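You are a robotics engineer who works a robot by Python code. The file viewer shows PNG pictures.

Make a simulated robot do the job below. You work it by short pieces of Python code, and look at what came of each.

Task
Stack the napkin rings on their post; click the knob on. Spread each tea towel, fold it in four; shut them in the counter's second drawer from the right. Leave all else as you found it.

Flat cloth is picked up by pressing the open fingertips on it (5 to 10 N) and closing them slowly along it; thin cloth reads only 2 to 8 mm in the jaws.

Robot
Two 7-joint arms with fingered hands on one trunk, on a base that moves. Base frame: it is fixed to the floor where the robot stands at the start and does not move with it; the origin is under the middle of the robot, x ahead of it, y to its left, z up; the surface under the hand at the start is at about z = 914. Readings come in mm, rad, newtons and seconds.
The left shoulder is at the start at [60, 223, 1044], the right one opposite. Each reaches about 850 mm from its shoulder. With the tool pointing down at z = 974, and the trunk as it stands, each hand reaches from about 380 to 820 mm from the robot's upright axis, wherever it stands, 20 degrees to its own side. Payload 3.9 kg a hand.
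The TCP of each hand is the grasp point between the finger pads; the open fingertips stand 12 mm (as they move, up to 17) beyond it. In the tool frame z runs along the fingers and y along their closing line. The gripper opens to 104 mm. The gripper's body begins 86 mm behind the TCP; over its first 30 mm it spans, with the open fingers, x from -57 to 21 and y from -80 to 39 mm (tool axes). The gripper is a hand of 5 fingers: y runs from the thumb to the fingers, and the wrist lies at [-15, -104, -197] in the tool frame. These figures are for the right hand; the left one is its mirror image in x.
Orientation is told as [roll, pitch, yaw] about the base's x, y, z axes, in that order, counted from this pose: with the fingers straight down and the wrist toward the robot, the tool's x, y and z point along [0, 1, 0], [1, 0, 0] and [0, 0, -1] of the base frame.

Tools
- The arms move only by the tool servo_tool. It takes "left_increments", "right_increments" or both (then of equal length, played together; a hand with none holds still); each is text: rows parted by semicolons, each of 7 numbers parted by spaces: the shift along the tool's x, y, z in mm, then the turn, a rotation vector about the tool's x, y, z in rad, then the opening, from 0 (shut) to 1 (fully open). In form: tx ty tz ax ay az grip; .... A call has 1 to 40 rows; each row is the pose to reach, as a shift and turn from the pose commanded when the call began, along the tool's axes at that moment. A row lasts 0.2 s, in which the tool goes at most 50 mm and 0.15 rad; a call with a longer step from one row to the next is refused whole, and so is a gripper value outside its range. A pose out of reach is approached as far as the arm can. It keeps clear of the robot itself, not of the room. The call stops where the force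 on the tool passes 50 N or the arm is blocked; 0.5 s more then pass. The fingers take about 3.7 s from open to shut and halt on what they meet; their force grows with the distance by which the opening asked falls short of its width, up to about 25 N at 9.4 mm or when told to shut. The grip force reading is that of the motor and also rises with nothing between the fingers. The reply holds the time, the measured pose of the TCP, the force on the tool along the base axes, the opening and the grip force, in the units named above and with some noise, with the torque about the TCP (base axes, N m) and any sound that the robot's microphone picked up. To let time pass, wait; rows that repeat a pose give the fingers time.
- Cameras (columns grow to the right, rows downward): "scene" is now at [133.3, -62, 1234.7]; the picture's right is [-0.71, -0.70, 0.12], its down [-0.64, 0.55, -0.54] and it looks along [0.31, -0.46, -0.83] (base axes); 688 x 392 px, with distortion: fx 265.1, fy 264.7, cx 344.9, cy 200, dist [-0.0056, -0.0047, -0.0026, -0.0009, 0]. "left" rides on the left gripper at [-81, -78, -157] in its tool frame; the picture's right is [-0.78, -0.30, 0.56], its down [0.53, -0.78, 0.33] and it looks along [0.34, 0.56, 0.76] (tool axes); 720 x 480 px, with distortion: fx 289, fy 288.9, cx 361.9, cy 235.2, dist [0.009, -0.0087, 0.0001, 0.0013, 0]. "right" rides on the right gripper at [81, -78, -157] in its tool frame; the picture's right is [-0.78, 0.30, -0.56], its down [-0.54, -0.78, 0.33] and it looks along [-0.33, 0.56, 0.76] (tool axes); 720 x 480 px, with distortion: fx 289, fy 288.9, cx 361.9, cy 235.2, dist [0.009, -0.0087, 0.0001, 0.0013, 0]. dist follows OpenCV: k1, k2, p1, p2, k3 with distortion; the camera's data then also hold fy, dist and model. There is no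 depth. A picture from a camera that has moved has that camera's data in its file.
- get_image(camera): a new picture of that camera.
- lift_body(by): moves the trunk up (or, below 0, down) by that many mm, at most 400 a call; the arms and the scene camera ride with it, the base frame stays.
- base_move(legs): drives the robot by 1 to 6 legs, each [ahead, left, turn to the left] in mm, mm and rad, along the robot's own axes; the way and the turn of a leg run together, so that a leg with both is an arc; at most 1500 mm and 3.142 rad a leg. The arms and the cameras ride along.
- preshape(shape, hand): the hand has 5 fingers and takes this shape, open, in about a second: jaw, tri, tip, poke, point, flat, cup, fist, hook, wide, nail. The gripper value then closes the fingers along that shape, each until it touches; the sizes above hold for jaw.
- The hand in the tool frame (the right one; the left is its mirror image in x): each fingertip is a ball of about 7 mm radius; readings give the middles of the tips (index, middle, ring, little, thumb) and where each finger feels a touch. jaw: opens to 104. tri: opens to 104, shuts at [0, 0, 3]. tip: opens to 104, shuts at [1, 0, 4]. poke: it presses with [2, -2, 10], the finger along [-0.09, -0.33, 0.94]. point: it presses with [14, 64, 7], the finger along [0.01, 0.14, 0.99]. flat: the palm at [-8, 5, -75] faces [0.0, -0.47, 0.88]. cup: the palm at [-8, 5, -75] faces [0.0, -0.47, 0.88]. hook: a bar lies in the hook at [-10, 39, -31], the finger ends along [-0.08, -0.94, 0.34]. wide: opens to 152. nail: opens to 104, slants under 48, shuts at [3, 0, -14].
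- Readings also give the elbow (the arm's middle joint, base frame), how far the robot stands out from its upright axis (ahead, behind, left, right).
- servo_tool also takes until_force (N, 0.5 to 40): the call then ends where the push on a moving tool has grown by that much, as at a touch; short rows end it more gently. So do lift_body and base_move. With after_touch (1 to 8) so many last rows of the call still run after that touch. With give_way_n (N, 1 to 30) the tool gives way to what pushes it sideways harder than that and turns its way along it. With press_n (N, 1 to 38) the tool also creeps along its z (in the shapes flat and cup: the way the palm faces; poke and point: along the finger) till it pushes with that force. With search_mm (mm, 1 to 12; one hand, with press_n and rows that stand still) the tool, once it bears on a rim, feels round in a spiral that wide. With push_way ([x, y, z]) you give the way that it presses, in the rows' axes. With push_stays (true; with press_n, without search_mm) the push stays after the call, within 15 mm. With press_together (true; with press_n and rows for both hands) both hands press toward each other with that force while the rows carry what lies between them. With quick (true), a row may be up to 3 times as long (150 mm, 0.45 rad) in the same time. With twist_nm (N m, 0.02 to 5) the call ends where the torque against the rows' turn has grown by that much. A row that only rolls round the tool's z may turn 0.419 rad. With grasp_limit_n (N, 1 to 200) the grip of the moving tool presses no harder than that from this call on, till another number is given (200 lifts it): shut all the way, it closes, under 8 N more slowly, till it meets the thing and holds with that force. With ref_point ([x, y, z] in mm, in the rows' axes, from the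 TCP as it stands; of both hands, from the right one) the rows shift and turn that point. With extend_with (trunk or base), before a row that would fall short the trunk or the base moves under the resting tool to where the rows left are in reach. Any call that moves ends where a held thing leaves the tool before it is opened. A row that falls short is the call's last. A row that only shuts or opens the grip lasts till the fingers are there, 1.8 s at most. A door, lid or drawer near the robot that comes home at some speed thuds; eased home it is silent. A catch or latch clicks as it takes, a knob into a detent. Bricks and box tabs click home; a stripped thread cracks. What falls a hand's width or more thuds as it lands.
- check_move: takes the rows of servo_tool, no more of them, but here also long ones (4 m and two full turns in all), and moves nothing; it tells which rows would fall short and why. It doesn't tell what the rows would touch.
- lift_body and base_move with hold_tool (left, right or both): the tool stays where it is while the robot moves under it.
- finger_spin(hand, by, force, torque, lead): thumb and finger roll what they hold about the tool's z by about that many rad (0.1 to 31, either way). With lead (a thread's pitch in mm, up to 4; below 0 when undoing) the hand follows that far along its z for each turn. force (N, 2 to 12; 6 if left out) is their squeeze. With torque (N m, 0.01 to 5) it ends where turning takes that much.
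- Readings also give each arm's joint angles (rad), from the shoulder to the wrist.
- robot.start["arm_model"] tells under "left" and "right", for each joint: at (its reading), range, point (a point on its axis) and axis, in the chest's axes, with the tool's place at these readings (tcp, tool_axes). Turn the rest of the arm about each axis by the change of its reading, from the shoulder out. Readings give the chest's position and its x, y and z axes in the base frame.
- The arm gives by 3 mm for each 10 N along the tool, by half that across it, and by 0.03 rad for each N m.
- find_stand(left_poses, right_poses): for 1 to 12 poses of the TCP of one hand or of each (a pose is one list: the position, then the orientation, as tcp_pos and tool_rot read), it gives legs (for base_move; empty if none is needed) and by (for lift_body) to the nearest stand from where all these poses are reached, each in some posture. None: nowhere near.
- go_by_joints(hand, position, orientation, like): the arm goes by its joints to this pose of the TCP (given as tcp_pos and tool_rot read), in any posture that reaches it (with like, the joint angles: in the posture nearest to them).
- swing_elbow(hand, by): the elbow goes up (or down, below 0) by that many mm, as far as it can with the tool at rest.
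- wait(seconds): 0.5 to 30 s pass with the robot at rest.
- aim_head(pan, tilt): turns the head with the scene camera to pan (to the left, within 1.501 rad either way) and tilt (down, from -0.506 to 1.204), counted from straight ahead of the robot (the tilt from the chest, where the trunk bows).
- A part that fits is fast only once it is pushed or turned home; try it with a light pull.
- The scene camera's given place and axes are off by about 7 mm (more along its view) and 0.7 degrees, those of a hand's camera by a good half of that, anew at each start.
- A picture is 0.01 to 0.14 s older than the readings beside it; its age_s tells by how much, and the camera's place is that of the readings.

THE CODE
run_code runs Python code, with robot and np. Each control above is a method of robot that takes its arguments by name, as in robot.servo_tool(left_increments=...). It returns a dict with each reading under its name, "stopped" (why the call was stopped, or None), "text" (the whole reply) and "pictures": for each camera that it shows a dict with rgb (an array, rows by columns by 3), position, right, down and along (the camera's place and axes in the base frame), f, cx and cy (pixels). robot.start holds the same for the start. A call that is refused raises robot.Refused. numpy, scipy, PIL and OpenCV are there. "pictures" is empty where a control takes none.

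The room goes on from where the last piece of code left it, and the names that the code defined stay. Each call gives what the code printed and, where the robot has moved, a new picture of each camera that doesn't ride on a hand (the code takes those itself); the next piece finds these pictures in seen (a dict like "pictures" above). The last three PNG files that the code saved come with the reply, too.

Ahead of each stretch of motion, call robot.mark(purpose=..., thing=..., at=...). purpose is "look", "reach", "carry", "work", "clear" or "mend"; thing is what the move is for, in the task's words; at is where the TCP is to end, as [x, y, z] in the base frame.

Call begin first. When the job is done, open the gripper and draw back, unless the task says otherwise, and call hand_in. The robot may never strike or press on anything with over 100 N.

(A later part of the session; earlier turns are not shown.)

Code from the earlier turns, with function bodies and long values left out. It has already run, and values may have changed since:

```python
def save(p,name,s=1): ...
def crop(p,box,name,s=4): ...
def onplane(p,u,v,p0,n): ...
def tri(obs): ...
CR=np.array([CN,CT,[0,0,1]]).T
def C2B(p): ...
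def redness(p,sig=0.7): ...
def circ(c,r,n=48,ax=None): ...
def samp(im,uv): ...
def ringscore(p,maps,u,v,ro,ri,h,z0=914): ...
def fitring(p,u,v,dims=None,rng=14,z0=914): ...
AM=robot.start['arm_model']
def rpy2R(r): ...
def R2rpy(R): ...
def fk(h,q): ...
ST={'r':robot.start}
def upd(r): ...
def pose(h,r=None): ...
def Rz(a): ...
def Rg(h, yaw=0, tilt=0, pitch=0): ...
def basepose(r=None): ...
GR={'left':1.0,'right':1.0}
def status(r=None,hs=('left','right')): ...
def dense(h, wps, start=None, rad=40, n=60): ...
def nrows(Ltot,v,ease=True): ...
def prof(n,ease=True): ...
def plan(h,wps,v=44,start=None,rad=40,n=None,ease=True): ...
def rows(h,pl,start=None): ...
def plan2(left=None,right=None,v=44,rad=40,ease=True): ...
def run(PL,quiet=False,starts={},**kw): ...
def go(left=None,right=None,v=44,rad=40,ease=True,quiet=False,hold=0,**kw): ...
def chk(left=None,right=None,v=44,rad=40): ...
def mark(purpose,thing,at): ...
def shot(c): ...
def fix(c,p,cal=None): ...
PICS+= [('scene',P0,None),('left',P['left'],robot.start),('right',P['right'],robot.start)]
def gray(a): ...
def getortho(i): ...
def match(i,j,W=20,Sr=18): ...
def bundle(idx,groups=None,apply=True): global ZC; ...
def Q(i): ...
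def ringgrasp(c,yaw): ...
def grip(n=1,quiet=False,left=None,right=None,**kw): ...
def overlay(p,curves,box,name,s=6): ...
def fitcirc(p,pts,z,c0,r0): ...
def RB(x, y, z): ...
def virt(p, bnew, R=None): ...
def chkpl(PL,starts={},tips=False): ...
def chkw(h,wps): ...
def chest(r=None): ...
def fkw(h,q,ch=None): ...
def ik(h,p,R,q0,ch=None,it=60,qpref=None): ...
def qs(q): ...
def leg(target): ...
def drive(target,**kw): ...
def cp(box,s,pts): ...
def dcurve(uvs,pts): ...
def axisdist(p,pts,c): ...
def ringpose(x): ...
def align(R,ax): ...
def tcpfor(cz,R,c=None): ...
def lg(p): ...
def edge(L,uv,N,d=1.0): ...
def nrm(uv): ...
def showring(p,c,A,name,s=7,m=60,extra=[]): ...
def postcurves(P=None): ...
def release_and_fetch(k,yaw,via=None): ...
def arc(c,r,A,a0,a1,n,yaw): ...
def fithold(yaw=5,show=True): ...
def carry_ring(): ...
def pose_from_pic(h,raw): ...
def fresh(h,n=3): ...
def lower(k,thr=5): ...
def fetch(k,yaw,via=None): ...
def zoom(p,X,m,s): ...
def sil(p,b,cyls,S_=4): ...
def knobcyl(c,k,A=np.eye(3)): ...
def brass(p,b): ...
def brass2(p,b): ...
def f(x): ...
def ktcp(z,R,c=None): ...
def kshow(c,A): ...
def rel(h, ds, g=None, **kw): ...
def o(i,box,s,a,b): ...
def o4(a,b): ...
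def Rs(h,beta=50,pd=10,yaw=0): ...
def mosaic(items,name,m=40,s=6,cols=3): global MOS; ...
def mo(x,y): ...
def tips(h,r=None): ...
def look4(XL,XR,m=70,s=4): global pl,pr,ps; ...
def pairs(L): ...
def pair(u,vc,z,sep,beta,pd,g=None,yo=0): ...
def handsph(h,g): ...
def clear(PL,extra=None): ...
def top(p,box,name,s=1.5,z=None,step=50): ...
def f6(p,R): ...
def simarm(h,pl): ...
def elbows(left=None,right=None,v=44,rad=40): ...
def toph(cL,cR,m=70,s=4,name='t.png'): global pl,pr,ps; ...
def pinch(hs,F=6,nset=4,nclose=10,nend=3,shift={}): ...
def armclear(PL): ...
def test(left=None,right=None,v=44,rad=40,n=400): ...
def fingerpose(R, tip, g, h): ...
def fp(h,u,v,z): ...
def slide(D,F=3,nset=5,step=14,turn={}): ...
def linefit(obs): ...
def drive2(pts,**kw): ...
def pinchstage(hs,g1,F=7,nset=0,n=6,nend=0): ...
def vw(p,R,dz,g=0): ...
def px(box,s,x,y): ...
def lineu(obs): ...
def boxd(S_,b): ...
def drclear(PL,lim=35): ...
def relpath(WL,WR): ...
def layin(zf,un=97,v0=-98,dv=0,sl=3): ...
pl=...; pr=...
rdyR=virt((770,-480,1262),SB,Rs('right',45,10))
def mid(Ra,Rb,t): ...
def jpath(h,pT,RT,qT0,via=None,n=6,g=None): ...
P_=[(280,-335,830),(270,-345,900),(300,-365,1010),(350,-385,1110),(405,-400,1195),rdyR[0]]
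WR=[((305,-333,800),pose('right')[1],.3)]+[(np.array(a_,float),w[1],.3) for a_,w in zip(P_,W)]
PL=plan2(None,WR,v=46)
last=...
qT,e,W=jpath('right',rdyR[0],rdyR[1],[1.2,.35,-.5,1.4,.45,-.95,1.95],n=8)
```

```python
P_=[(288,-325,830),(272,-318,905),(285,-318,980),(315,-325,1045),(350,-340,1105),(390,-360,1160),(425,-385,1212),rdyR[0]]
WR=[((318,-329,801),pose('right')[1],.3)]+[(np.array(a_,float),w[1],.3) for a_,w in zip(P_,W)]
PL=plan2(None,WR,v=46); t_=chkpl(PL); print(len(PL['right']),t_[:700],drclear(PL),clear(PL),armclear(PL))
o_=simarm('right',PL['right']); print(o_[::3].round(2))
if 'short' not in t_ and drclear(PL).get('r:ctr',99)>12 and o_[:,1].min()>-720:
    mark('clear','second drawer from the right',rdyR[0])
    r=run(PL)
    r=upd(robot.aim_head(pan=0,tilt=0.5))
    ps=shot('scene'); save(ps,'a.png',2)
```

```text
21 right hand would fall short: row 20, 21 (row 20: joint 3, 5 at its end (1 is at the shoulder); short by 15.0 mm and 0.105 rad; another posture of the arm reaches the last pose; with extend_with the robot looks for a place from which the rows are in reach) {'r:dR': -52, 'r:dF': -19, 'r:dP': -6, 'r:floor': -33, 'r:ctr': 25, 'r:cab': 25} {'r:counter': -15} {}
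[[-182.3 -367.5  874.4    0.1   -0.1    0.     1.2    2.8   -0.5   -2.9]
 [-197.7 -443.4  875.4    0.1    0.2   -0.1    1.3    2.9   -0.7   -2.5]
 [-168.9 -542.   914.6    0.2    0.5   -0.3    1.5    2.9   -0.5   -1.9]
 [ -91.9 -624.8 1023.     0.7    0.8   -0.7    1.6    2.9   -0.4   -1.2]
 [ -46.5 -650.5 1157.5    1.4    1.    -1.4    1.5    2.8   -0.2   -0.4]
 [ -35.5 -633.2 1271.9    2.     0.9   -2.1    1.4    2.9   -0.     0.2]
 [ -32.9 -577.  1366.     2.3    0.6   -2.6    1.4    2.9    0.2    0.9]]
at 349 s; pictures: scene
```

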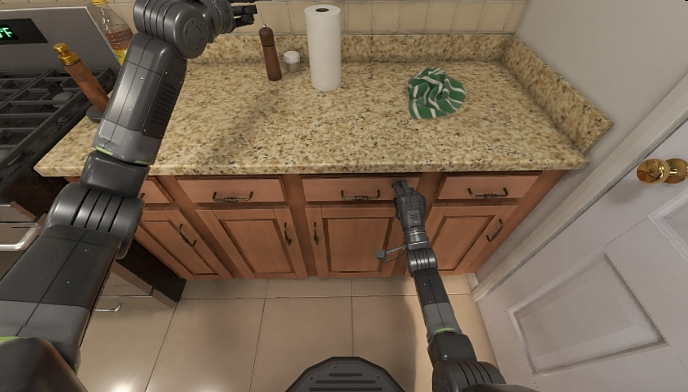

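```python
R_=pose('right')[1]; res=[]
for (y1,t1,p1) in[(20,0,45),(30,20,45),(20,25,35)]:
  for (y2,t2,p2) in[(30,40,15),(10,50,0),(40,30,20),(0,45,-15),(20,60,20)]:
    WR=[((312,-329,802),R_,.3),((285,-330,900),Rg('right',y1,t1,p1),.3),((350,-345,1060),Rg('right',y2,t2,p2),.3),(rdyR[0],rdyR[1],.3)]
    PL=plan2(None,WR,v=47); o_=simarm('right',PL['right'])
    ok='short' not in chkpl(PL); print((y1,t1,p1),(y2,t2,p2),len(PL['right']),ok,o_[:,1].min().round(),qs(o_[-1,3:]),drclear(PL,99).get('r:ctr'))
```

```text
(20, 0, 45) (30, 40, 15) 22 False -657.0 2.44 0.53 -2.57 1.48 2.86 0.32 1.07 15
(20, 0, 45) (10, 50, 0) 22 False -657.0 2.44 0.53 -2.57 1.48 2.86 0.32 1.07 15
(20, 0, 45) (40, 30, 20) 22 False -657.0 2.44 0.53 -2.57 1.48 2.86 0.32 1.07 16
(20, 0, 45) (0, 45, -15) 23 False -655.0 2.44 0.53 -2.57 1.48 2.86 0.32 1.07 16
(20, 0, 45) (20, 60, 20) 21 False -660.0 2.44 0.53 -2.57 1.48 2.86 0.32 1.07 15
(30, 20, 45) (30, 40, 15) 22 False -659.0 2.44 0.53 -2.57 1.48 2.86 0.32 1.07 14
(30, 20, 45) (10, 50, 0) 22 False -658.0 2.44 0.53 -2.57 1.48 2.86 0.32 1.07 14
(30, 20, 45) (40, 30, 20) 22 False -656.0 2.44 0.53 -2.57 1.48 2.86 0.32 1.07 14
(30, 20, 45) (0, 45, -15) 23 False -659.0 2.44 0.53 -2.57 1.48 2.86 0.32 1.07 14
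(30, 20, 45) (20, 60, 20) 20 False -658.0 2.44 0.53 -2.57 1.48 2.86 0.32 1.07 14
(20, 25, 35) (30, 40, 15) 22 False -658.0 2.44 0.53 -2.57 1.48 2.86 0.32 1.07 15
(20, 25, 35) (10, 50, 0) 21 False -657.0 2.44 0.53 -2.57 1.48 2.86 0.32 1.07 14
(20, 25, 35) (40, 30, 20) 23 False -658.0 2.44 0.53 -2.57 1.48 2.86 0.32 1.07 15
(20, 25, 35) (0, 45, -15) 23 False -657.0 2.44 0.53 -2.57 1.48 2.86 0.32 1.07 15
(20, 25, 35) (20, 60, 20) 20 False -659.0 2.44 0.53 -2.57 1.48 2.86 0.32 1.07 15
at 349 s; pictures: scene
```

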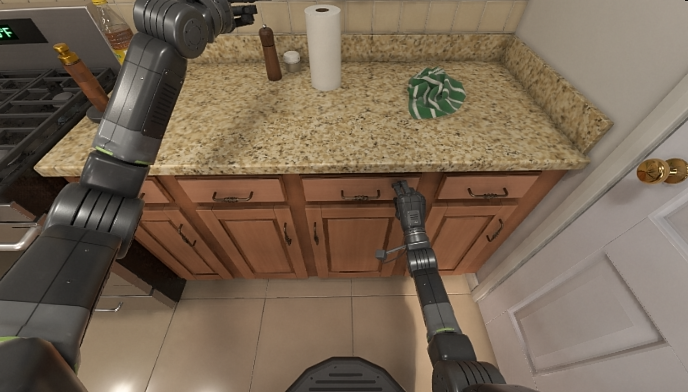

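```python
for (y1,t1,p1) in[(45,0,35),(55,10,25),(35,0,20)]:
  for (y2,t2,p2) in[(50,20,0),(30,40,-10),(60,30,10),(20,30,-20)]:
    WR=[((308,-329,802),R_,.3),((275,-335,905),Rg('right',y1,t1,p1),.3),((350,-360,1050),Rg('right',y2,t2,p2),.3),(rdyR[0],rdyR[1],.3)]
    PL=plan2(None,WR,v=47); o_=simarm('right',PL['right'])
    ok='short' not in chkpl(PL); print((y1,t1,p1),(y2,t2,p2),len(PL['right']),ok,o_[:,1].min().round(),qs(o_[-1,3:]),drclear(PL,99).get('r:ctr'))
```

```text
(45, 0, 35) (50, 20, 0) 28 False -660.0 2.44 0.53 -2.57 1.48 2.86 0.32 1.07 20
(45, 0, 35) (30, 40, -10) 28 False -661.0 2.44 0.53 -2.57 1.48 2.86 0.32 1.07 20
(45, 0, 35) (60, 30, 10) 28 False -660.0 2.44 0.53 -2.57 1.48 2.86 0.32 1.07 20
(45, 0, 35) (20, 30, -20) 29 False -661.0 2.44 0.53 -2.57 1.48 2.86 0.32 1.07 20
(55, 10, 25) (50, 20, 0) 29 False -652.0 2.44 0.53 -2.57 1.48 2.86 0.32 1.07 18
(55, 10, 25) (30, 40, -10) 28 False -652.0 2.44 0.53 -2.57 1.48 2.86 0.32 1.07 18
(55, 10, 25) (60, 30, 10) 28 False -652.0 2.44 0.53 -2.57 1.48 2.86 0.32 1.07 18
(55, 10, 25) (20, 30, -20) 29 False -652.0 2.44 0.53 -2.57 1.48 2.86 0.32 1.07 18
(35, 0, 20) (50, 20, 0) 28 False -651.0 2.44 0.53 -2.57 1.48 2.86 0.32 1.07 19
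(35, 0, 20) (30, 40, -10) 27 False -651.0 2.44 0.53 -2.57 1.48 2.86 0.32 1.07 19
(35, 0, 20) (60, 30, 10) 28 False -651.0 2.44 0.53 -2.57 1.48 2.86 0.32 1.07 19
(35, 0, 20) (20, 30, -20) 28 False -651.0 2.44 0.53 -2.57 1.48 2.86 0.32 1.07 19
at 349 s; pictures: scene
```

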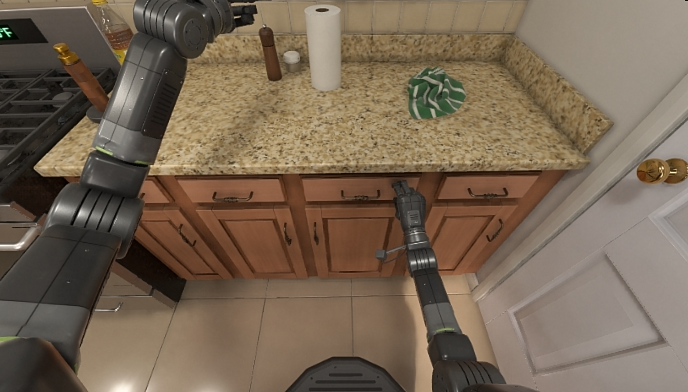

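```python
WR=[((308,-329,802),R_,.3),((275,-335,905),Rg('right',55,10,25),.3),((350,-360,1050),Rg('right',50,20,0),.3),(rdyR[0],rdyR[1],.3)]
PL=plan2(None,WR,v=47); o_=simarm('right',PL['right'])
for x,pp in zip(o_,PL['right']): print(pp[0].round(0),x[:3].round(0),qs(x[3:]))
print(chkpl(PL))
```

```text
[ 322. -329.  799.] [-184. -366.  874.] 0.15 -0.08 0.04 1.19 2.82 -0.54 -2.91
[ 305. -329.  810.] [-206. -397.  870.] 0.08 0.02 -0.06 1.36 2.80 -0.39 -2.79
[ 302. -330.  822.] [-205. -454.  876.] 0.08 0.21 -0.21 1.48 2.81 -0.22 -2.62
[ 298. -331.  834.] [-189. -518.  898.] 0.15 0.42 -0.38 1.56 2.86 -0.08 -2.45
[ 294. -332.  846.] [-162. -575.  937.] 0.27 0.63 -0.58 1.62 2.86 -0.00 -2.21
[ 290. -332.  858.] [-130. -619.  990.] 0.48 0.81 -0.85 1.64 2.86 0.01 -1.97
[ 286. -333.  870.] [ -98. -643. 1045.] 0.76 0.93 -1.17 1.64 2.86 -0.03 -1.76
[ 282. -334.  882.] [ -72. -652. 1095.] 1.05 0.97 -1.48 1.62 2.86 -0.13 -1.58
[ 279. -334.  894.] [ -50. -649. 1134.] 1.30 0.96 -1.73 1.57 2.86 -0.26 -1.45
[ 281. -337.  913.] [ -31. -639. 1171.] 1.50 0.91 -1.92 1.50 2.84 -0.40 -1.29
[ 297. -342.  948.] [ -10. -621. 1212.] 1.70 0.83 -2.07 1.39 2.81 -0.55 -1.09
[ 318. -349.  987.] [  10. -593. 1245.] 1.83 0.71 -2.16 1.23 2.80 -0.74 -0.93
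[ 338. -356. 1026.] [  31. -558. 1264.] 1.88 0.58 -2.20 0.99 2.81 -0.98 -0.83
[ 352. -361. 1054.] [  42. -537. 1268.] 1.88 0.51 -2.20 0.81 2.84 -1.12 -0.76
[ 360. -365. 1071.] [  37. -546. 1267.] 1.88 0.54 -2.17 0.81 2.86 -1.09 -0.69
[ 368. -368. 1085.] [  29. -560. 1265.] 1.88 0.59 -2.12 0.85 2.86 -1.03 -0.60
[ 375. -372. 1100.] [  21. -574. 1263.] 1.88 0.64 -2.07 0.90 2.86 -0.95 -0.51
[ 382. -375. 1114.] [  12. -587. 1262.] 1.88 0.69 -2.04 0.96 2.86 -0.86 -0.41
[ 390. -379. 1129.] [   3. -598. 1261.] 1.88 0.74 -2.01 1.02 2.86 -0.77 -0.32
[ 397. -382. 1144.] [  -6. -608. 1261.] 1.89 0.77 -2.00 1.08 2.86 -0.66 -0.22
[ 405. -386. 1158.] [ -14. -616. 1263.] 1.91 0.81 -2.00 1.14 2.86 -0.54 -0.11
[ 412. -389. 1173.] [ -21. -621. 1267.] 1.94 0.83 -2.02 1.21 2.86 -0.42 0.00
[ 419. -393. 1188.] [ -26. -624. 1275.] 1.98 0.84 -2.07 1.26 2.86 -0.30 0.13
[ 427. -396. 1202.] [ -30. -624. 1287.] 2.04 0.84 -2.14 1.32 2.86 -0.17 0.27
[ 434. -400. 1217.] [ -33. -618. 1305.] 2.12 0.81 -2.25 1.36 2.86 -0.04 0.44
[ 441. -403. 1231.] [ -33. -605. 1330.] 2.22 0.75 -2.39 1.40 2.86 0.09 0.65
[ 449. -407. 1246.] [ -32. -579. 1363.] 2.32 0.64 -2.57 1.42 2.86 0.20 0.89
[ 454. -410. 1257.] [ -35. -556. 1389.] 2.40 0.56 -2.57 1.46 2.86 0.28 1.02
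[ 457. -411. 1262.] [ -39. -546. 1401.] 2.44 0.53 -2.57 1.48 2.86 0.32 1.07
right hand would fall short: row 28, 29 (row 28: joint 3, 5 at its end (1 is at the shoulder); short by 12.0 mm and 0.105 rad; another posture of the arm reaches the last pose; with extend_with the robot looks for a place from which the rows are in reach)
at 349 s; pictures: scene
```

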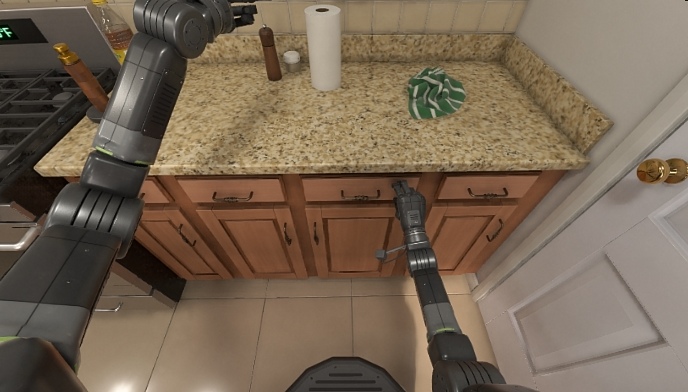

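```python
q0=np.array(ST['r']['right_joint angles']); ch=chest()
qb=simarm('right',plan2(None,[((262,-330,805),R_,.3)])['right'])[-1,3:]; print(qs(qb))
W=[[np.array((290,-329,800.)),R_,.3]]
for t in np.linspace(0,1,13)[1:]:
    x,Rr,_,_=fkw('right',qb+(qT-qb)*t,ch); W.append([x,Rr,.3])
W[-1][:2]=rdyR
PL=plan2(None,W,v=47); print(len(PL['right']),chkpl(PL),drclear(PL,99).get('r:ctr'),clear(PL).get('hands'))
for w in W: print(w[0].round(0),end=' ')
```

```text
-0.05 -0.08 0.02 1.42 2.82 -0.50 -2.89
22 right hand would fall short: row 21, 22 (row 21: joint 3, 5 at its end (1 is at the shoulder); short by 26.0 mm and 0.105 rad; another posture of the arm reaches the last pose; with extend_with the robot looks for a place from which the rows are in reach) 14 None
[ 290. -329.  800.] [ 287. -304.  856.] [ 304. -279.  902.] [ 314. -259.  939.] [ 322. -244.  971.] [ 331. -236.  997.] [ 343. -236. 1022.] [ 359. -244. 1047.] [ 378. -260. 1076.] [ 401. -285. 1110.] [ 425. -318. 1152.] [ 445. -360. 1203.] [ 457. -411. 1262.]
at 349 s; pictures: scene
```

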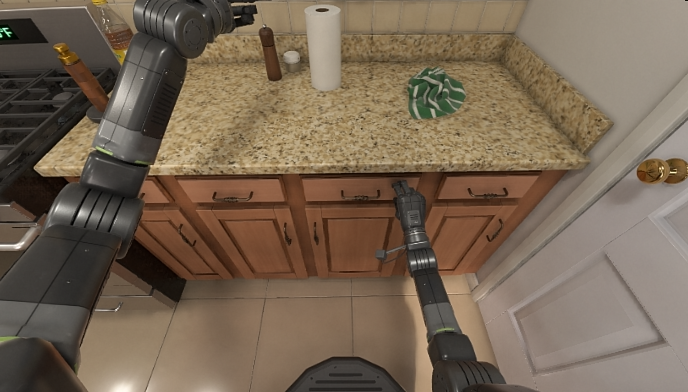

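```python
WR=[((300,-329,800),R_,.3),((248,-325,850),R_,.3)]
PL=plan2(None,WR,v=44); qb=simarm('right',PL['right'])[-1,3:]; print(qs(qb),chkpl(PL))
JL=[(*fkw('right',qb+(qT-qb)*t,ch)[:2],.3) for t in np.linspace(0,1,40)]
cl=drclear({'right':JL},99).get('r:ctr',99); print(cl,clear({'right':JL}),[x[0].round(0) for x in JL[::5]])
if cl>25:
    mark('clear','second drawer from the right',(248,-325,850))
    r=run(PL)
    mark('reach','blue tea towel',rdyR[0])
    r=upd(robot.go_by_joints(hand='right',position=[float(x) for x in C2B(rdyR[0])],orientation=[float(x) for x in R2rpy(CR@rdyR[1])],like=[float(x) for x in qT])); status()
    r=upd(robot.aim_head(pan=0,tilt=0.5))
    ps=shot('scene'); save(ps,'a.png',2)
```

```text
-0.12 -0.06 -0.03 1.64 2.80 -0.35 -2.86 every row is in reach
43 {'r:counter': -15} [array([ 248., -325.,  850.]), array([ 281., -289.,  921.]), array([ 300., -256.,  977.]), array([ 313., -235., 1017.]), array([ 333., -232., 1050.]), array([ 362., -248., 1085.]), array([ 400., -285., 1131.]), array([ 437., -345., 1195.])]
t 351.6 stopped: None base [-259.2 -174.6] -0.4996625069721119 chest [-280.3 -169.6 1195.7]
  right [ 250.9 -326.5  848.4] rpy [ -0.1 -67.9   6.5] F [-0.1 -1.6 -0.2] w 30.2 gf 0.1 elbow [-269.1 -375.4  869. ] q -0.12 -0.05 -0.04 1.64 2.84 -0.34 -2.89
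   > right joints allow a turn about the tool's z of: [0.0, -2.269]
t 357.4 stopped: None base [-259.2 -174.6] -0.4996625069721119 chest [-278.5 -170.4 1195.5]
  left [ 459.   -27.2 1263.8] rpy [-87.1   3.8  34.5] F [-0.3  0.2 -0.4] w 31.0 gf 0.0 elbow [  39.6  186.  1088. ] q 1.17 0.46 -0.54 1.42 0.64 -0.78 1.82
  right [ 458.  -411.5 1261.9] rpy [ 82.8   6.9 -45.7] F [-0.7 -1.5 -0.7] w 30.2 gf 0.0 elbow [  38.2 -499.9 1063. ] q 1.09 0.34 -0.16 1.44 0.46 -1.06 1.61
at 359 s; pictures: scene, a.png
```

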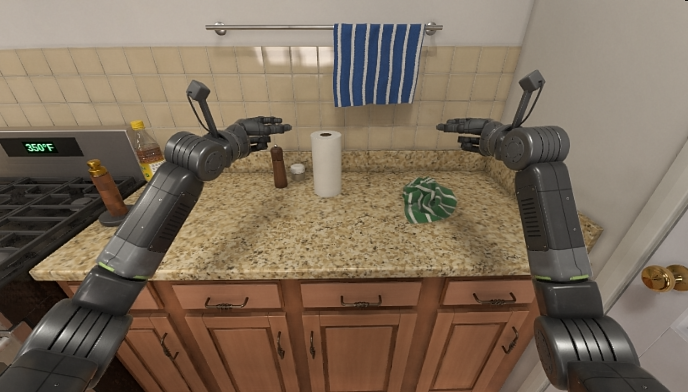

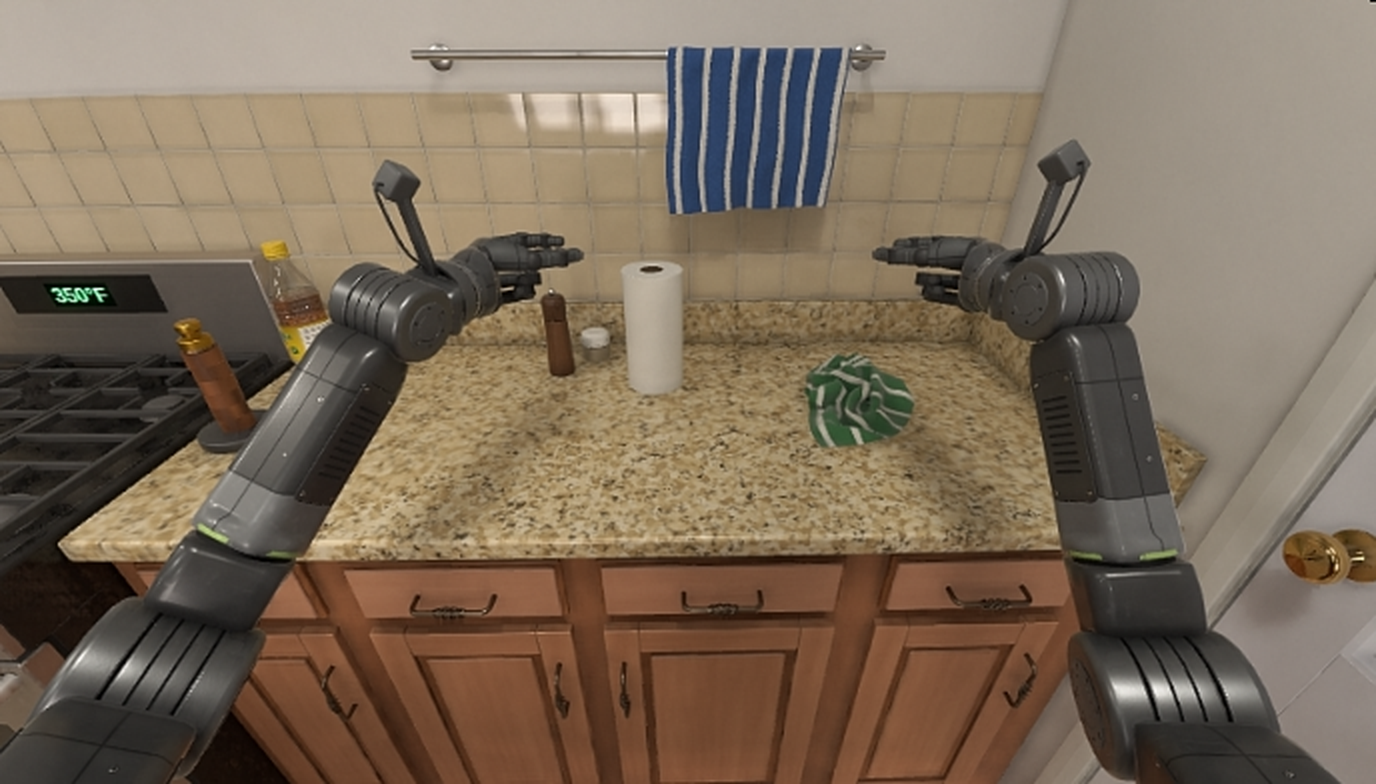

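```python
mark('reach','blue tea towel',(770,-480,1262))
r=drive((52,-262,0))
BL=np.array((878.4,-138.9,1222.7)); BR=np.array((880,-432.2,1234.2))
look4(BL,BR,m=45,s=6); B1=(ps,pl,pr); save(pl,'b.png'); save(pr,'c.png')
```

```text
t 361.8 stopped: None base [  46.8 -258.3] 0.13059106767179424 chest [  29.6 -259.1 1195.6]
  left [ 765.7 -110.5 1264.1] rpy [-87.1   3.8  34.9] F [-0.3  0.3 -0.2] w 31.0 gf 0.1 elbow [ 345.9   99.8 1088. ] q 1.17 0.46 -0.54 1.42 0.64 -0.78 1.82
  right [ 767.1 -494.6 1262. ] rpy [ 82.8   6.9 -45.3] F [-0.3 -1.8 -0.6] w 30.2 gf 0.1 elbow [ 348.9 -586.9 1063. ] q 1.09 0.34 -0.16 1.45 0.46 -1.06 1.61
at 362 s; pictures: scene, m.png, b.png, c.png
```

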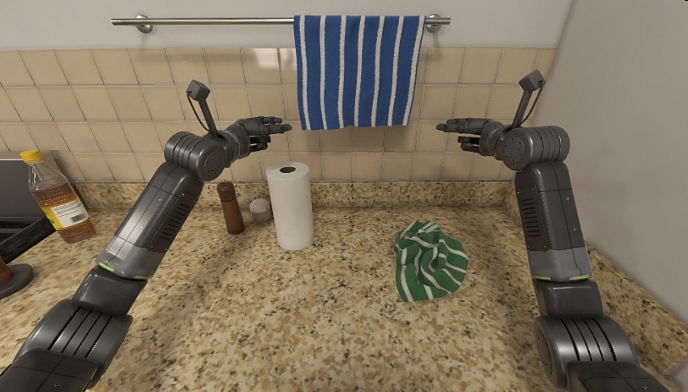

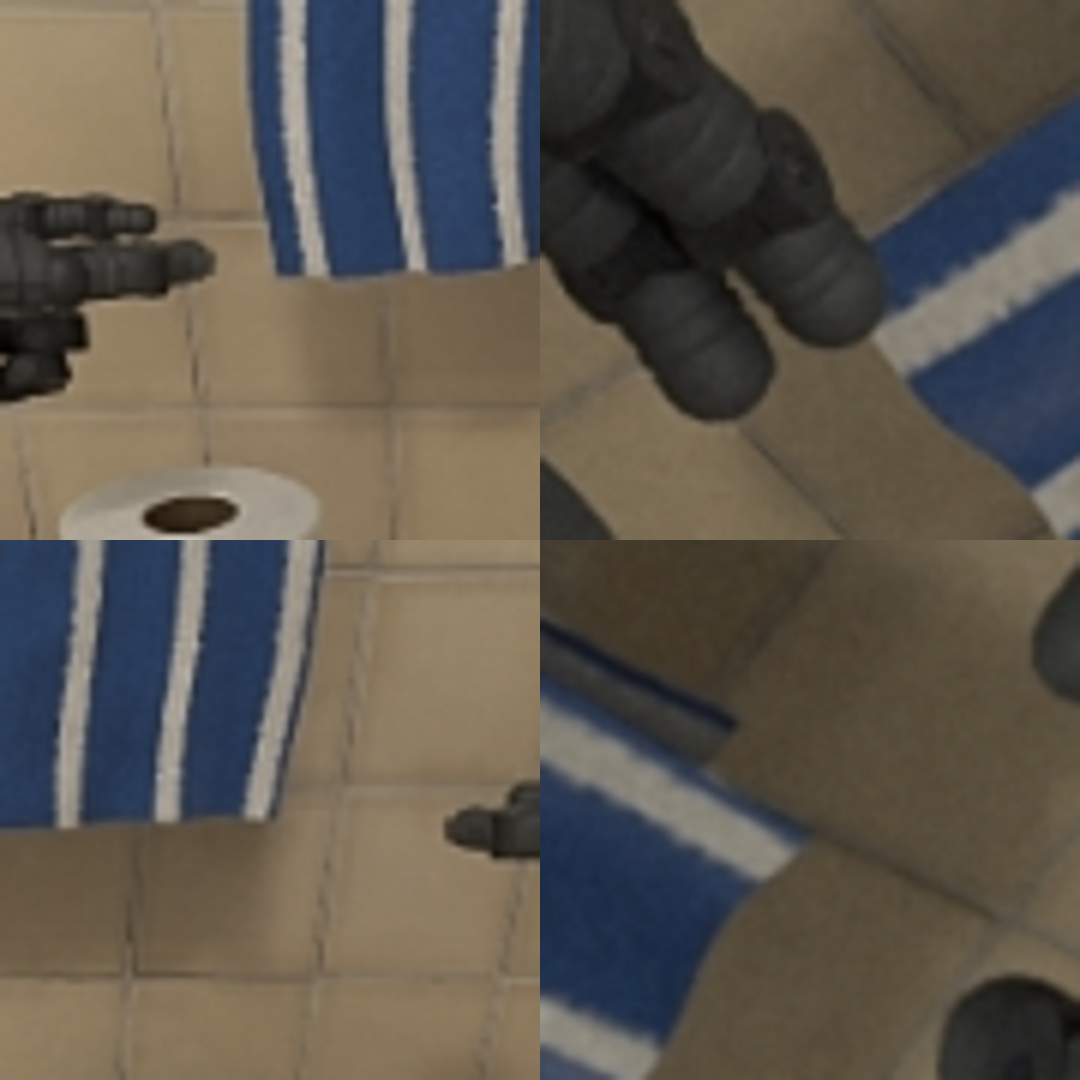

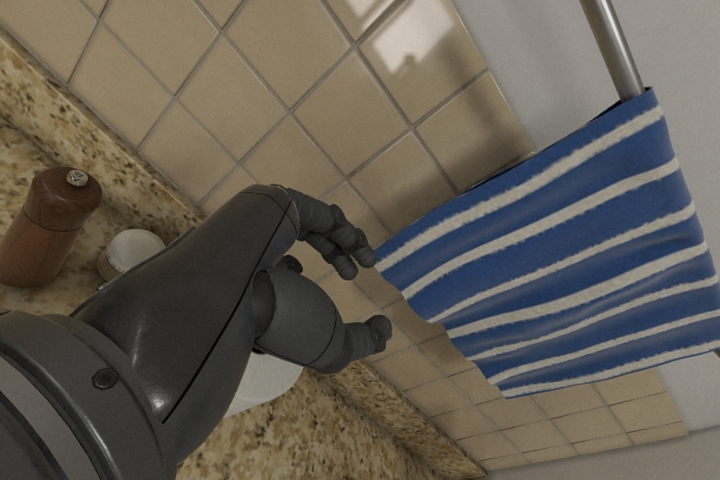

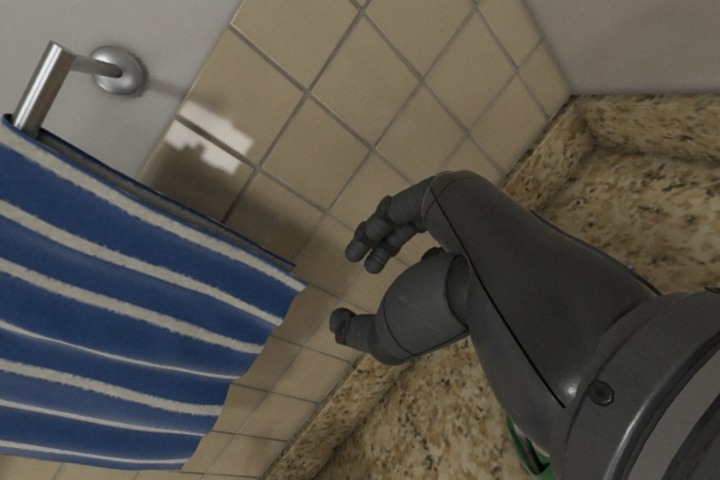

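```python
print('BR',tri([mo(272,820),mo(812,840)]))
print('Lstripe',tri([mo(318,277),mo(893,355)]))
print('BL',onplane(*mo(278,274),np.array([878.,0,0]),np.array([1.,0,0])))
for u in(880,888,896,904): print('back R',u,onplane(*mo(740,722),np.array([u,0,0.]),np.array([1.,0,0])))
crop(pl,(350,60,680,300),'a.png',4); crop(pr,(140,150,340,330),'b.png',5)
for i in(49,52,55):
    r_=PICS[i][2]; print(i,[(h,pose(h,r_)[0].round(1),r_[h+'_gripper_width']) for h in('left','right')])
```

```text
BR (array([ 878. , -428.9, 1233.3]), [0.5, 0.5])
Lstripe (array([ 875.6, -158.6, 1223.3]), [1.3, 1.3])
BL [ 878.  -139.5 1222.8]
back R 880 [ 880.  -442.  1256.1]
back R 888 [ 888.  -438.7 1252.8]
back R 896 [ 896.  -435.4 1249.5]
back R 904 [ 904.  -432.1 1246.1]
49 [('left', array([ 862. ,  244.5, 1254.2]), 32.4), ('right', array([ 866. ,  -57.8, 1237.4]), 30.0)]
52 [('left', array([ 837.9,  213.5, 1254.4]), 32.4), ('right', array([ 847.8,  -28.2, 1238.4]), 30.0)]
55 [('left', array([ 846.3,  210.7, 1254.6]), 0.0), ('right', array([ 855.6,  -25.4, 1238.6]), 0.0)]
at 362 s; pictures: a.png, b.png
```

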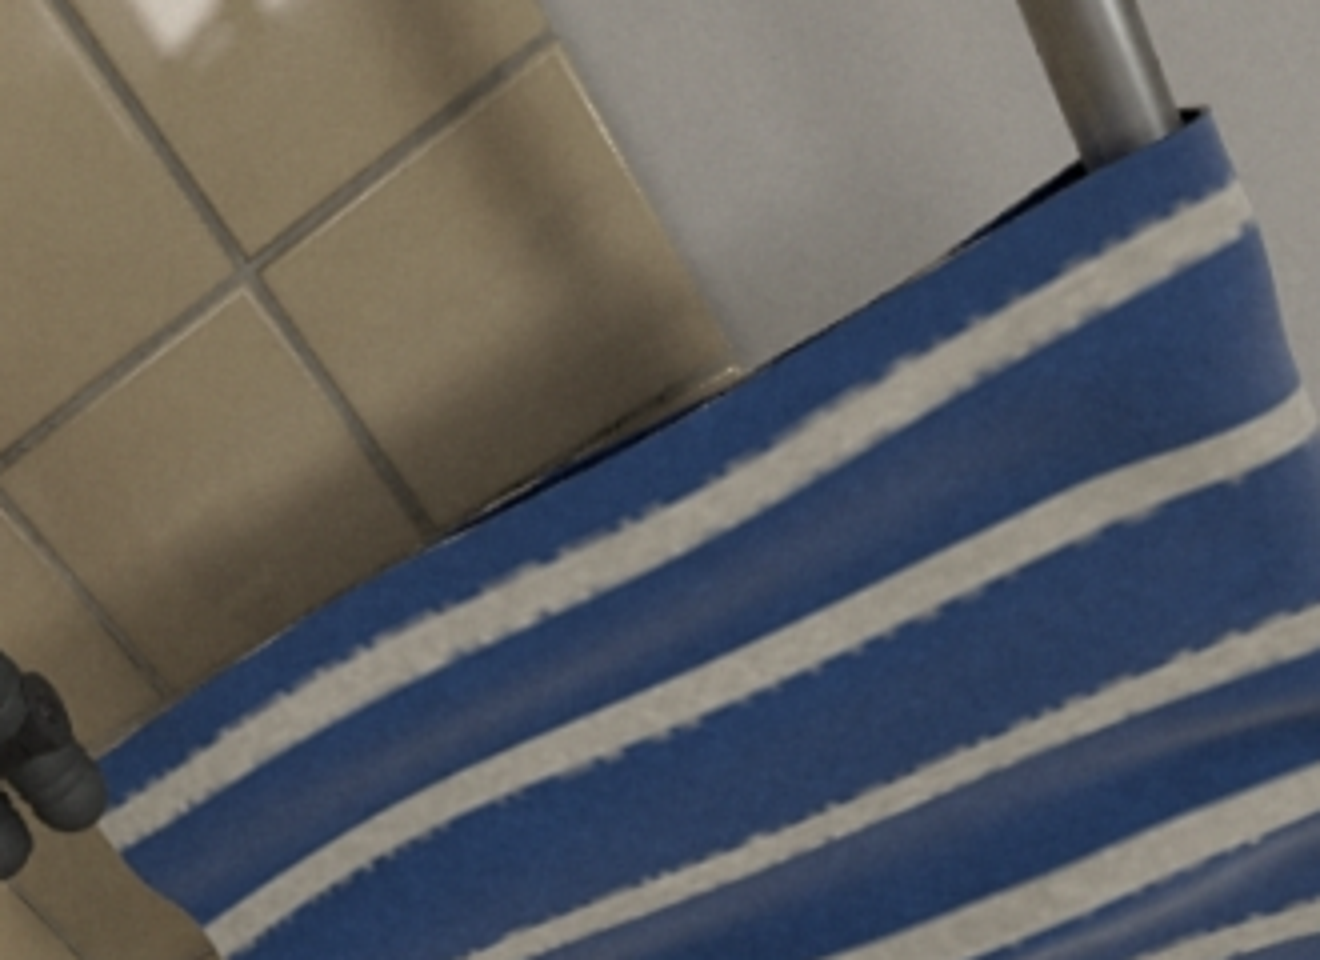

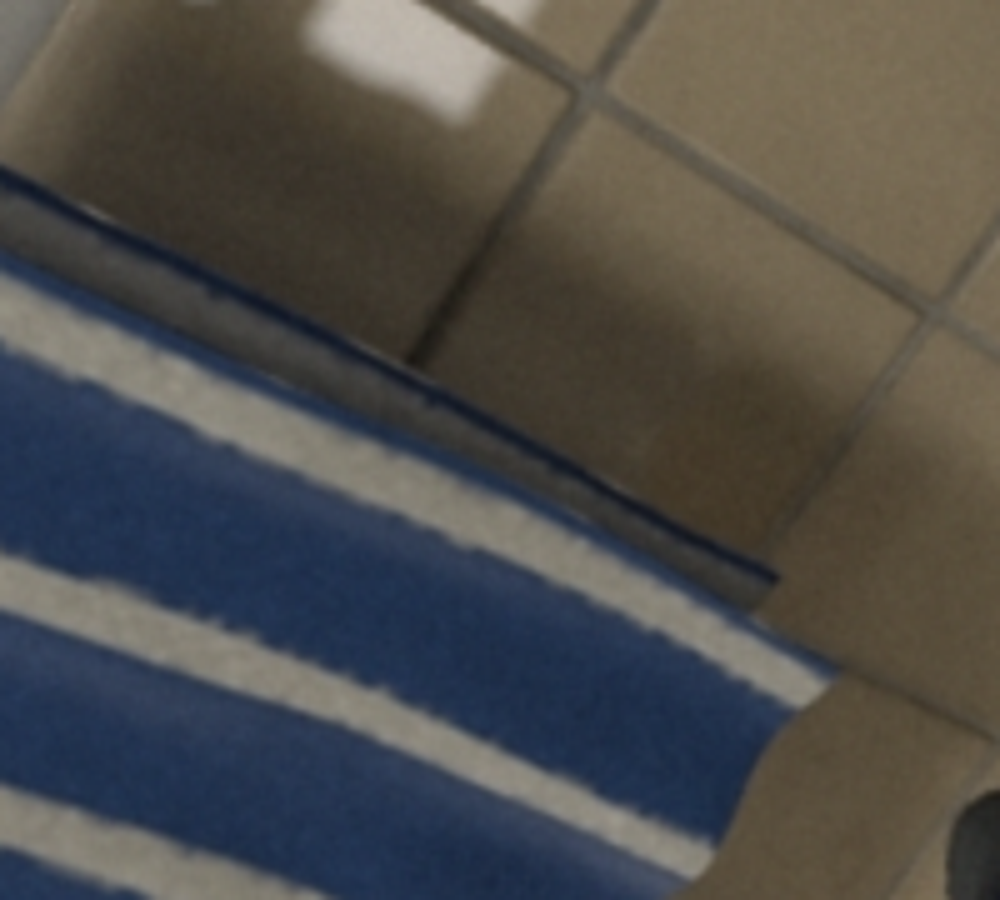

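```python
for h in('left','right'): fresh(h)
RL=Rs('left',55,5); RR=Rs('right',45,10)
TL=[(868,-106,1243),(891,-121,1241),(890,-159,1241),(866,-160,1242)]
TR=[(868,-464,1240),(891,-449,1237),(890,-408,1237),(868,-407,1239),(865,-407,1251)]
WL=[(fingerpose(RL,t,.3,'left'),RL,.3) for t in TL]; WR=[(fingerpose(RR,t,.3,'right'),RR,.3) for t in TR]
P1=plan2(WL[:2],WR[:2],v=30,rad=10)
PL={'left':P1['left']+plan('left',WL[2:],start=WL[1][:2],rad=6,n=7),'right':P1['right']+plan('right',WR[2:],start=WR[1][:2],rad=6,n=7)}
t_=chkpl(PL); print(len(PL['left']),t_[:400],clear(PL),armclear(PL))
if 'short' not in t_:
    mark('reach','blue tea towel',WR[-1][0])
    r=run(PL)
    look4(pose('left')[0],pose('right')[0],m=60,s=4)
    print(tips('left')[[0,1,4]].round(0),tips('right')[[0,1,4]].round(0))
```

```text
13 every row is in reach {} {}
t 365.6 stopped: None base [  46.8 -258.3] 0.13059106767179424 chest [  30.8 -259.  1195.6]
  left [ 846.3 -168.3 1245. ] rpy [-87.1   3.9  35.2] F [-0.   0.1 -0.3] w 31.0 gf 0.2 elbow [ 382.3   23.  1125. ] q 1.33 0.22 -0.62 0.94 0.62 -0.56 1.71
  right [ 846.6 -391.4 1256.9] rpy [ 82.8   6.9 -45.3] F [-0.5 -1.3 -0.6] w 30.2 gf 0.1 elbow [ 384.1 -505.4 1112. ] q 1.28 0.09 -0.26 1.02 0.25 -0.83 1.67
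   > left joints allow a turn about the tool's z of: [1.047, -0.873]
   > right joints allow a turn about the tool's z of: [0.873, -1.396]
[[ 868. -158. 1252.]
 [ 867. -159. 1234.]
 [ 829. -185. 1247.]] [[ 866. -404. 1262.]
 [ 864. -404. 1244.]
 [ 831. -372. 1260.]]
at 366 s; pictures: scene, m.png
```

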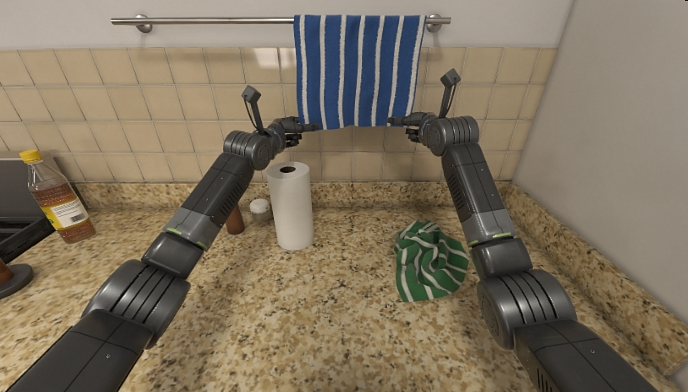

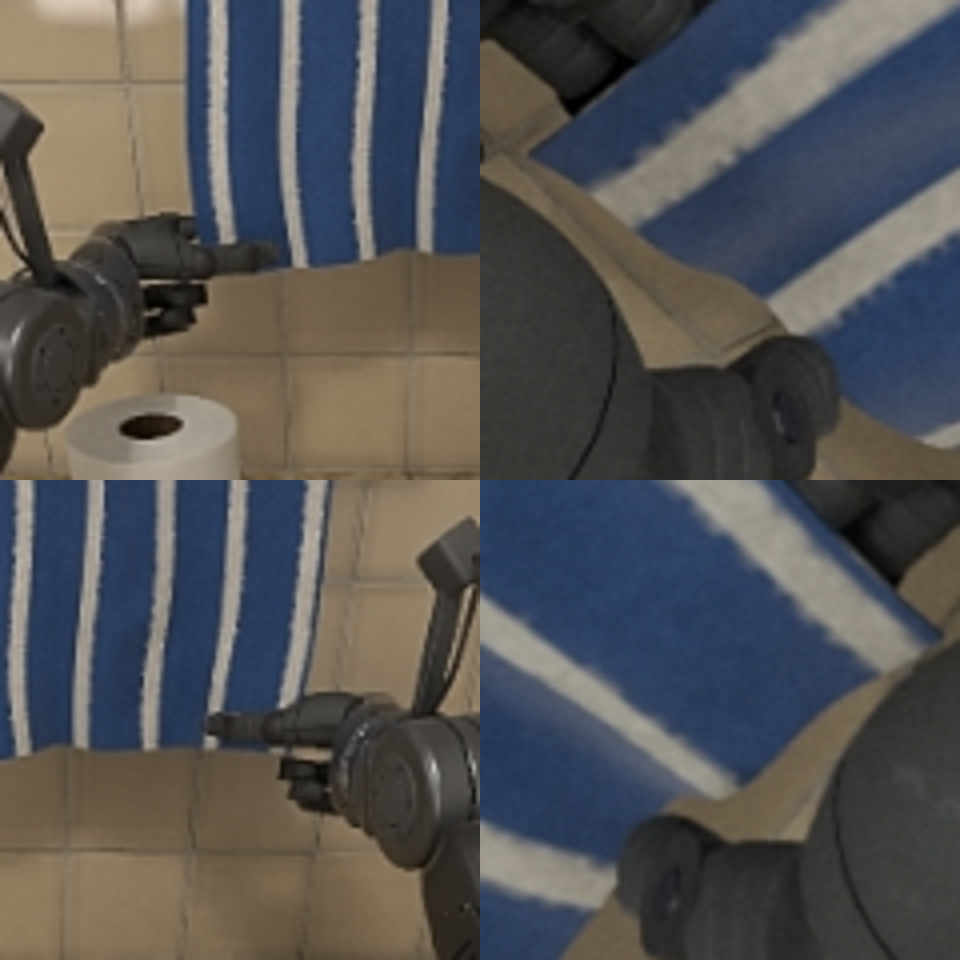

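```python
for h in('left','right'): fresh(h)
pL,_=pose('left'); pR,_=pose('right')
n=7; fr=list(np.linspace(0,1,n+1)[1:])+[1,1]
PL={'left':[(pL+np.array([9,2,0.])*f_,RL,.3*(1-f_)) for f_ in fr],'right':[(pR+np.array([9,-4,-2.])*f_,RR,.3*(1-f_)) for f_ in fr]}
mark('reach','blue tea towel',PL['right'][-1][0])
r=run(PL,grasp_limit_n=200)
look4(pose('left')[0],pose('right')[0],m=80,s=3); save(pl,'b.png'); save(pr,'c.png')
```

```text
t 368.0 stopped: None base [  46.8 -258.3] 0.13059106767179424 chest [  30.8 -259.1 1195.6]
  left [ 855.1 -166.7 1245.3] rpy [-87.1   3.9  35.2] F [-0.4  0.5 -0.3] w 4.6 gf 25.0 elbow [ 385.    17.6 1134. ] q 1.35 0.20 -0.63 0.87 0.67 -0.52 1.66
  right [ 855.5 -395.5 1254.6] rpy [ 83.1   7.3 -45.3] F [-0.6 -1.3 -0.7] w 0.0 gf 24.2 elbow [ 386.1 -504.9 1118. ] q 1.30 0.09 -0.25 0.95 0.27 -0.79 1.66
   > left joints allow a turn about the tool's z of: [0.873, -0.873]
   > right joints allow a turn about the tool's z of: [0.873, -1.396]
at 369 s; pictures: scene, m.png, b.png, c.png
```

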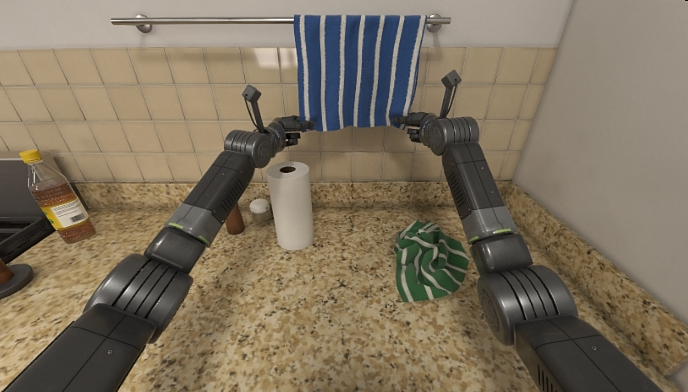

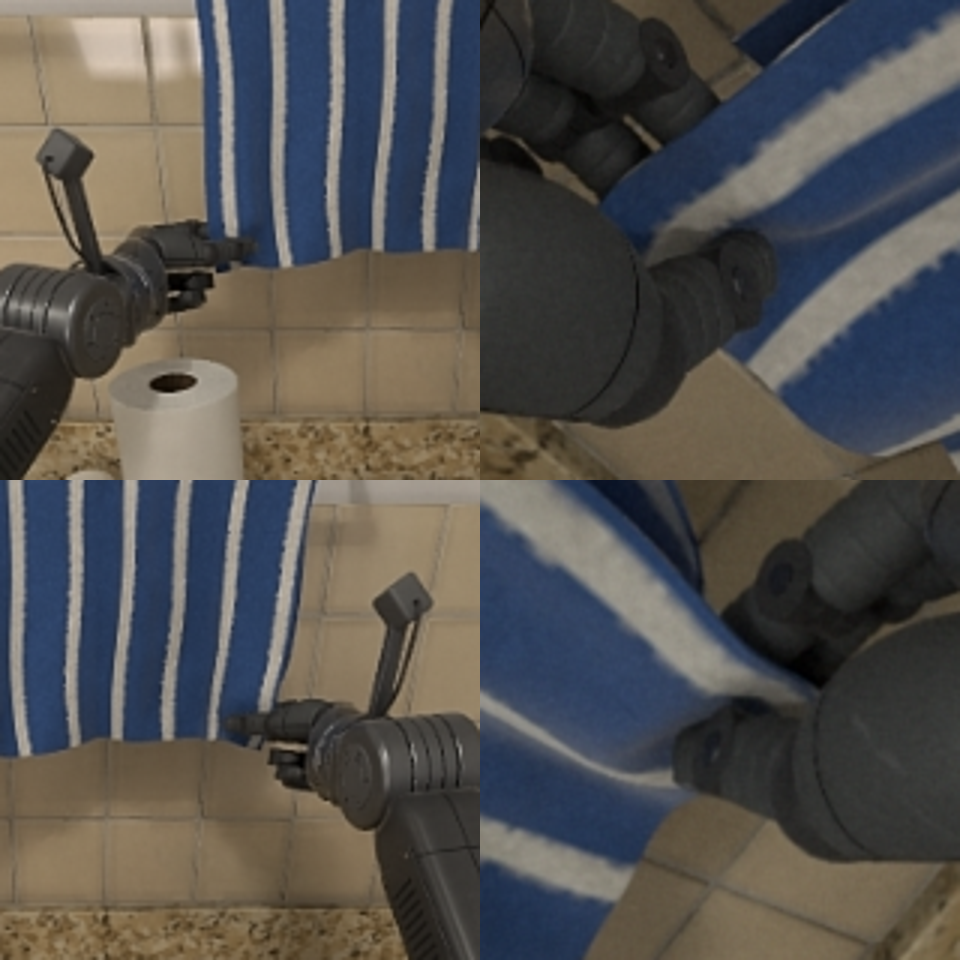

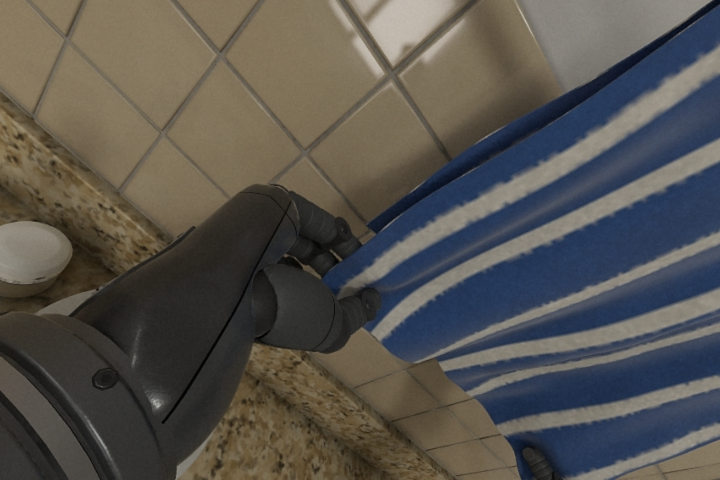

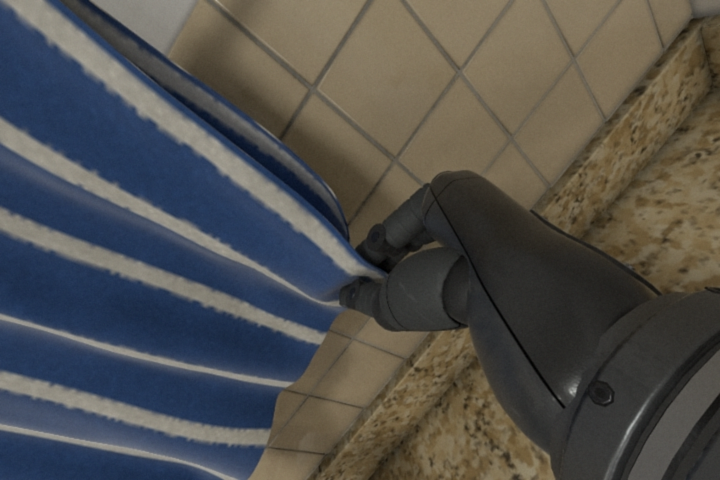

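```python
n_=len(PICS); prev=Q(n_-4); print(PICS[n_-4][0])
crop(prev,(250,140,430,340),'a.png',5); crop(pr,(250,140,430,340),'b.png',5); crop(pl,(440,360,640,480),'c.png',5)
```

```text
right
at 369 s; pictures: a.png, b.png, c.png
```

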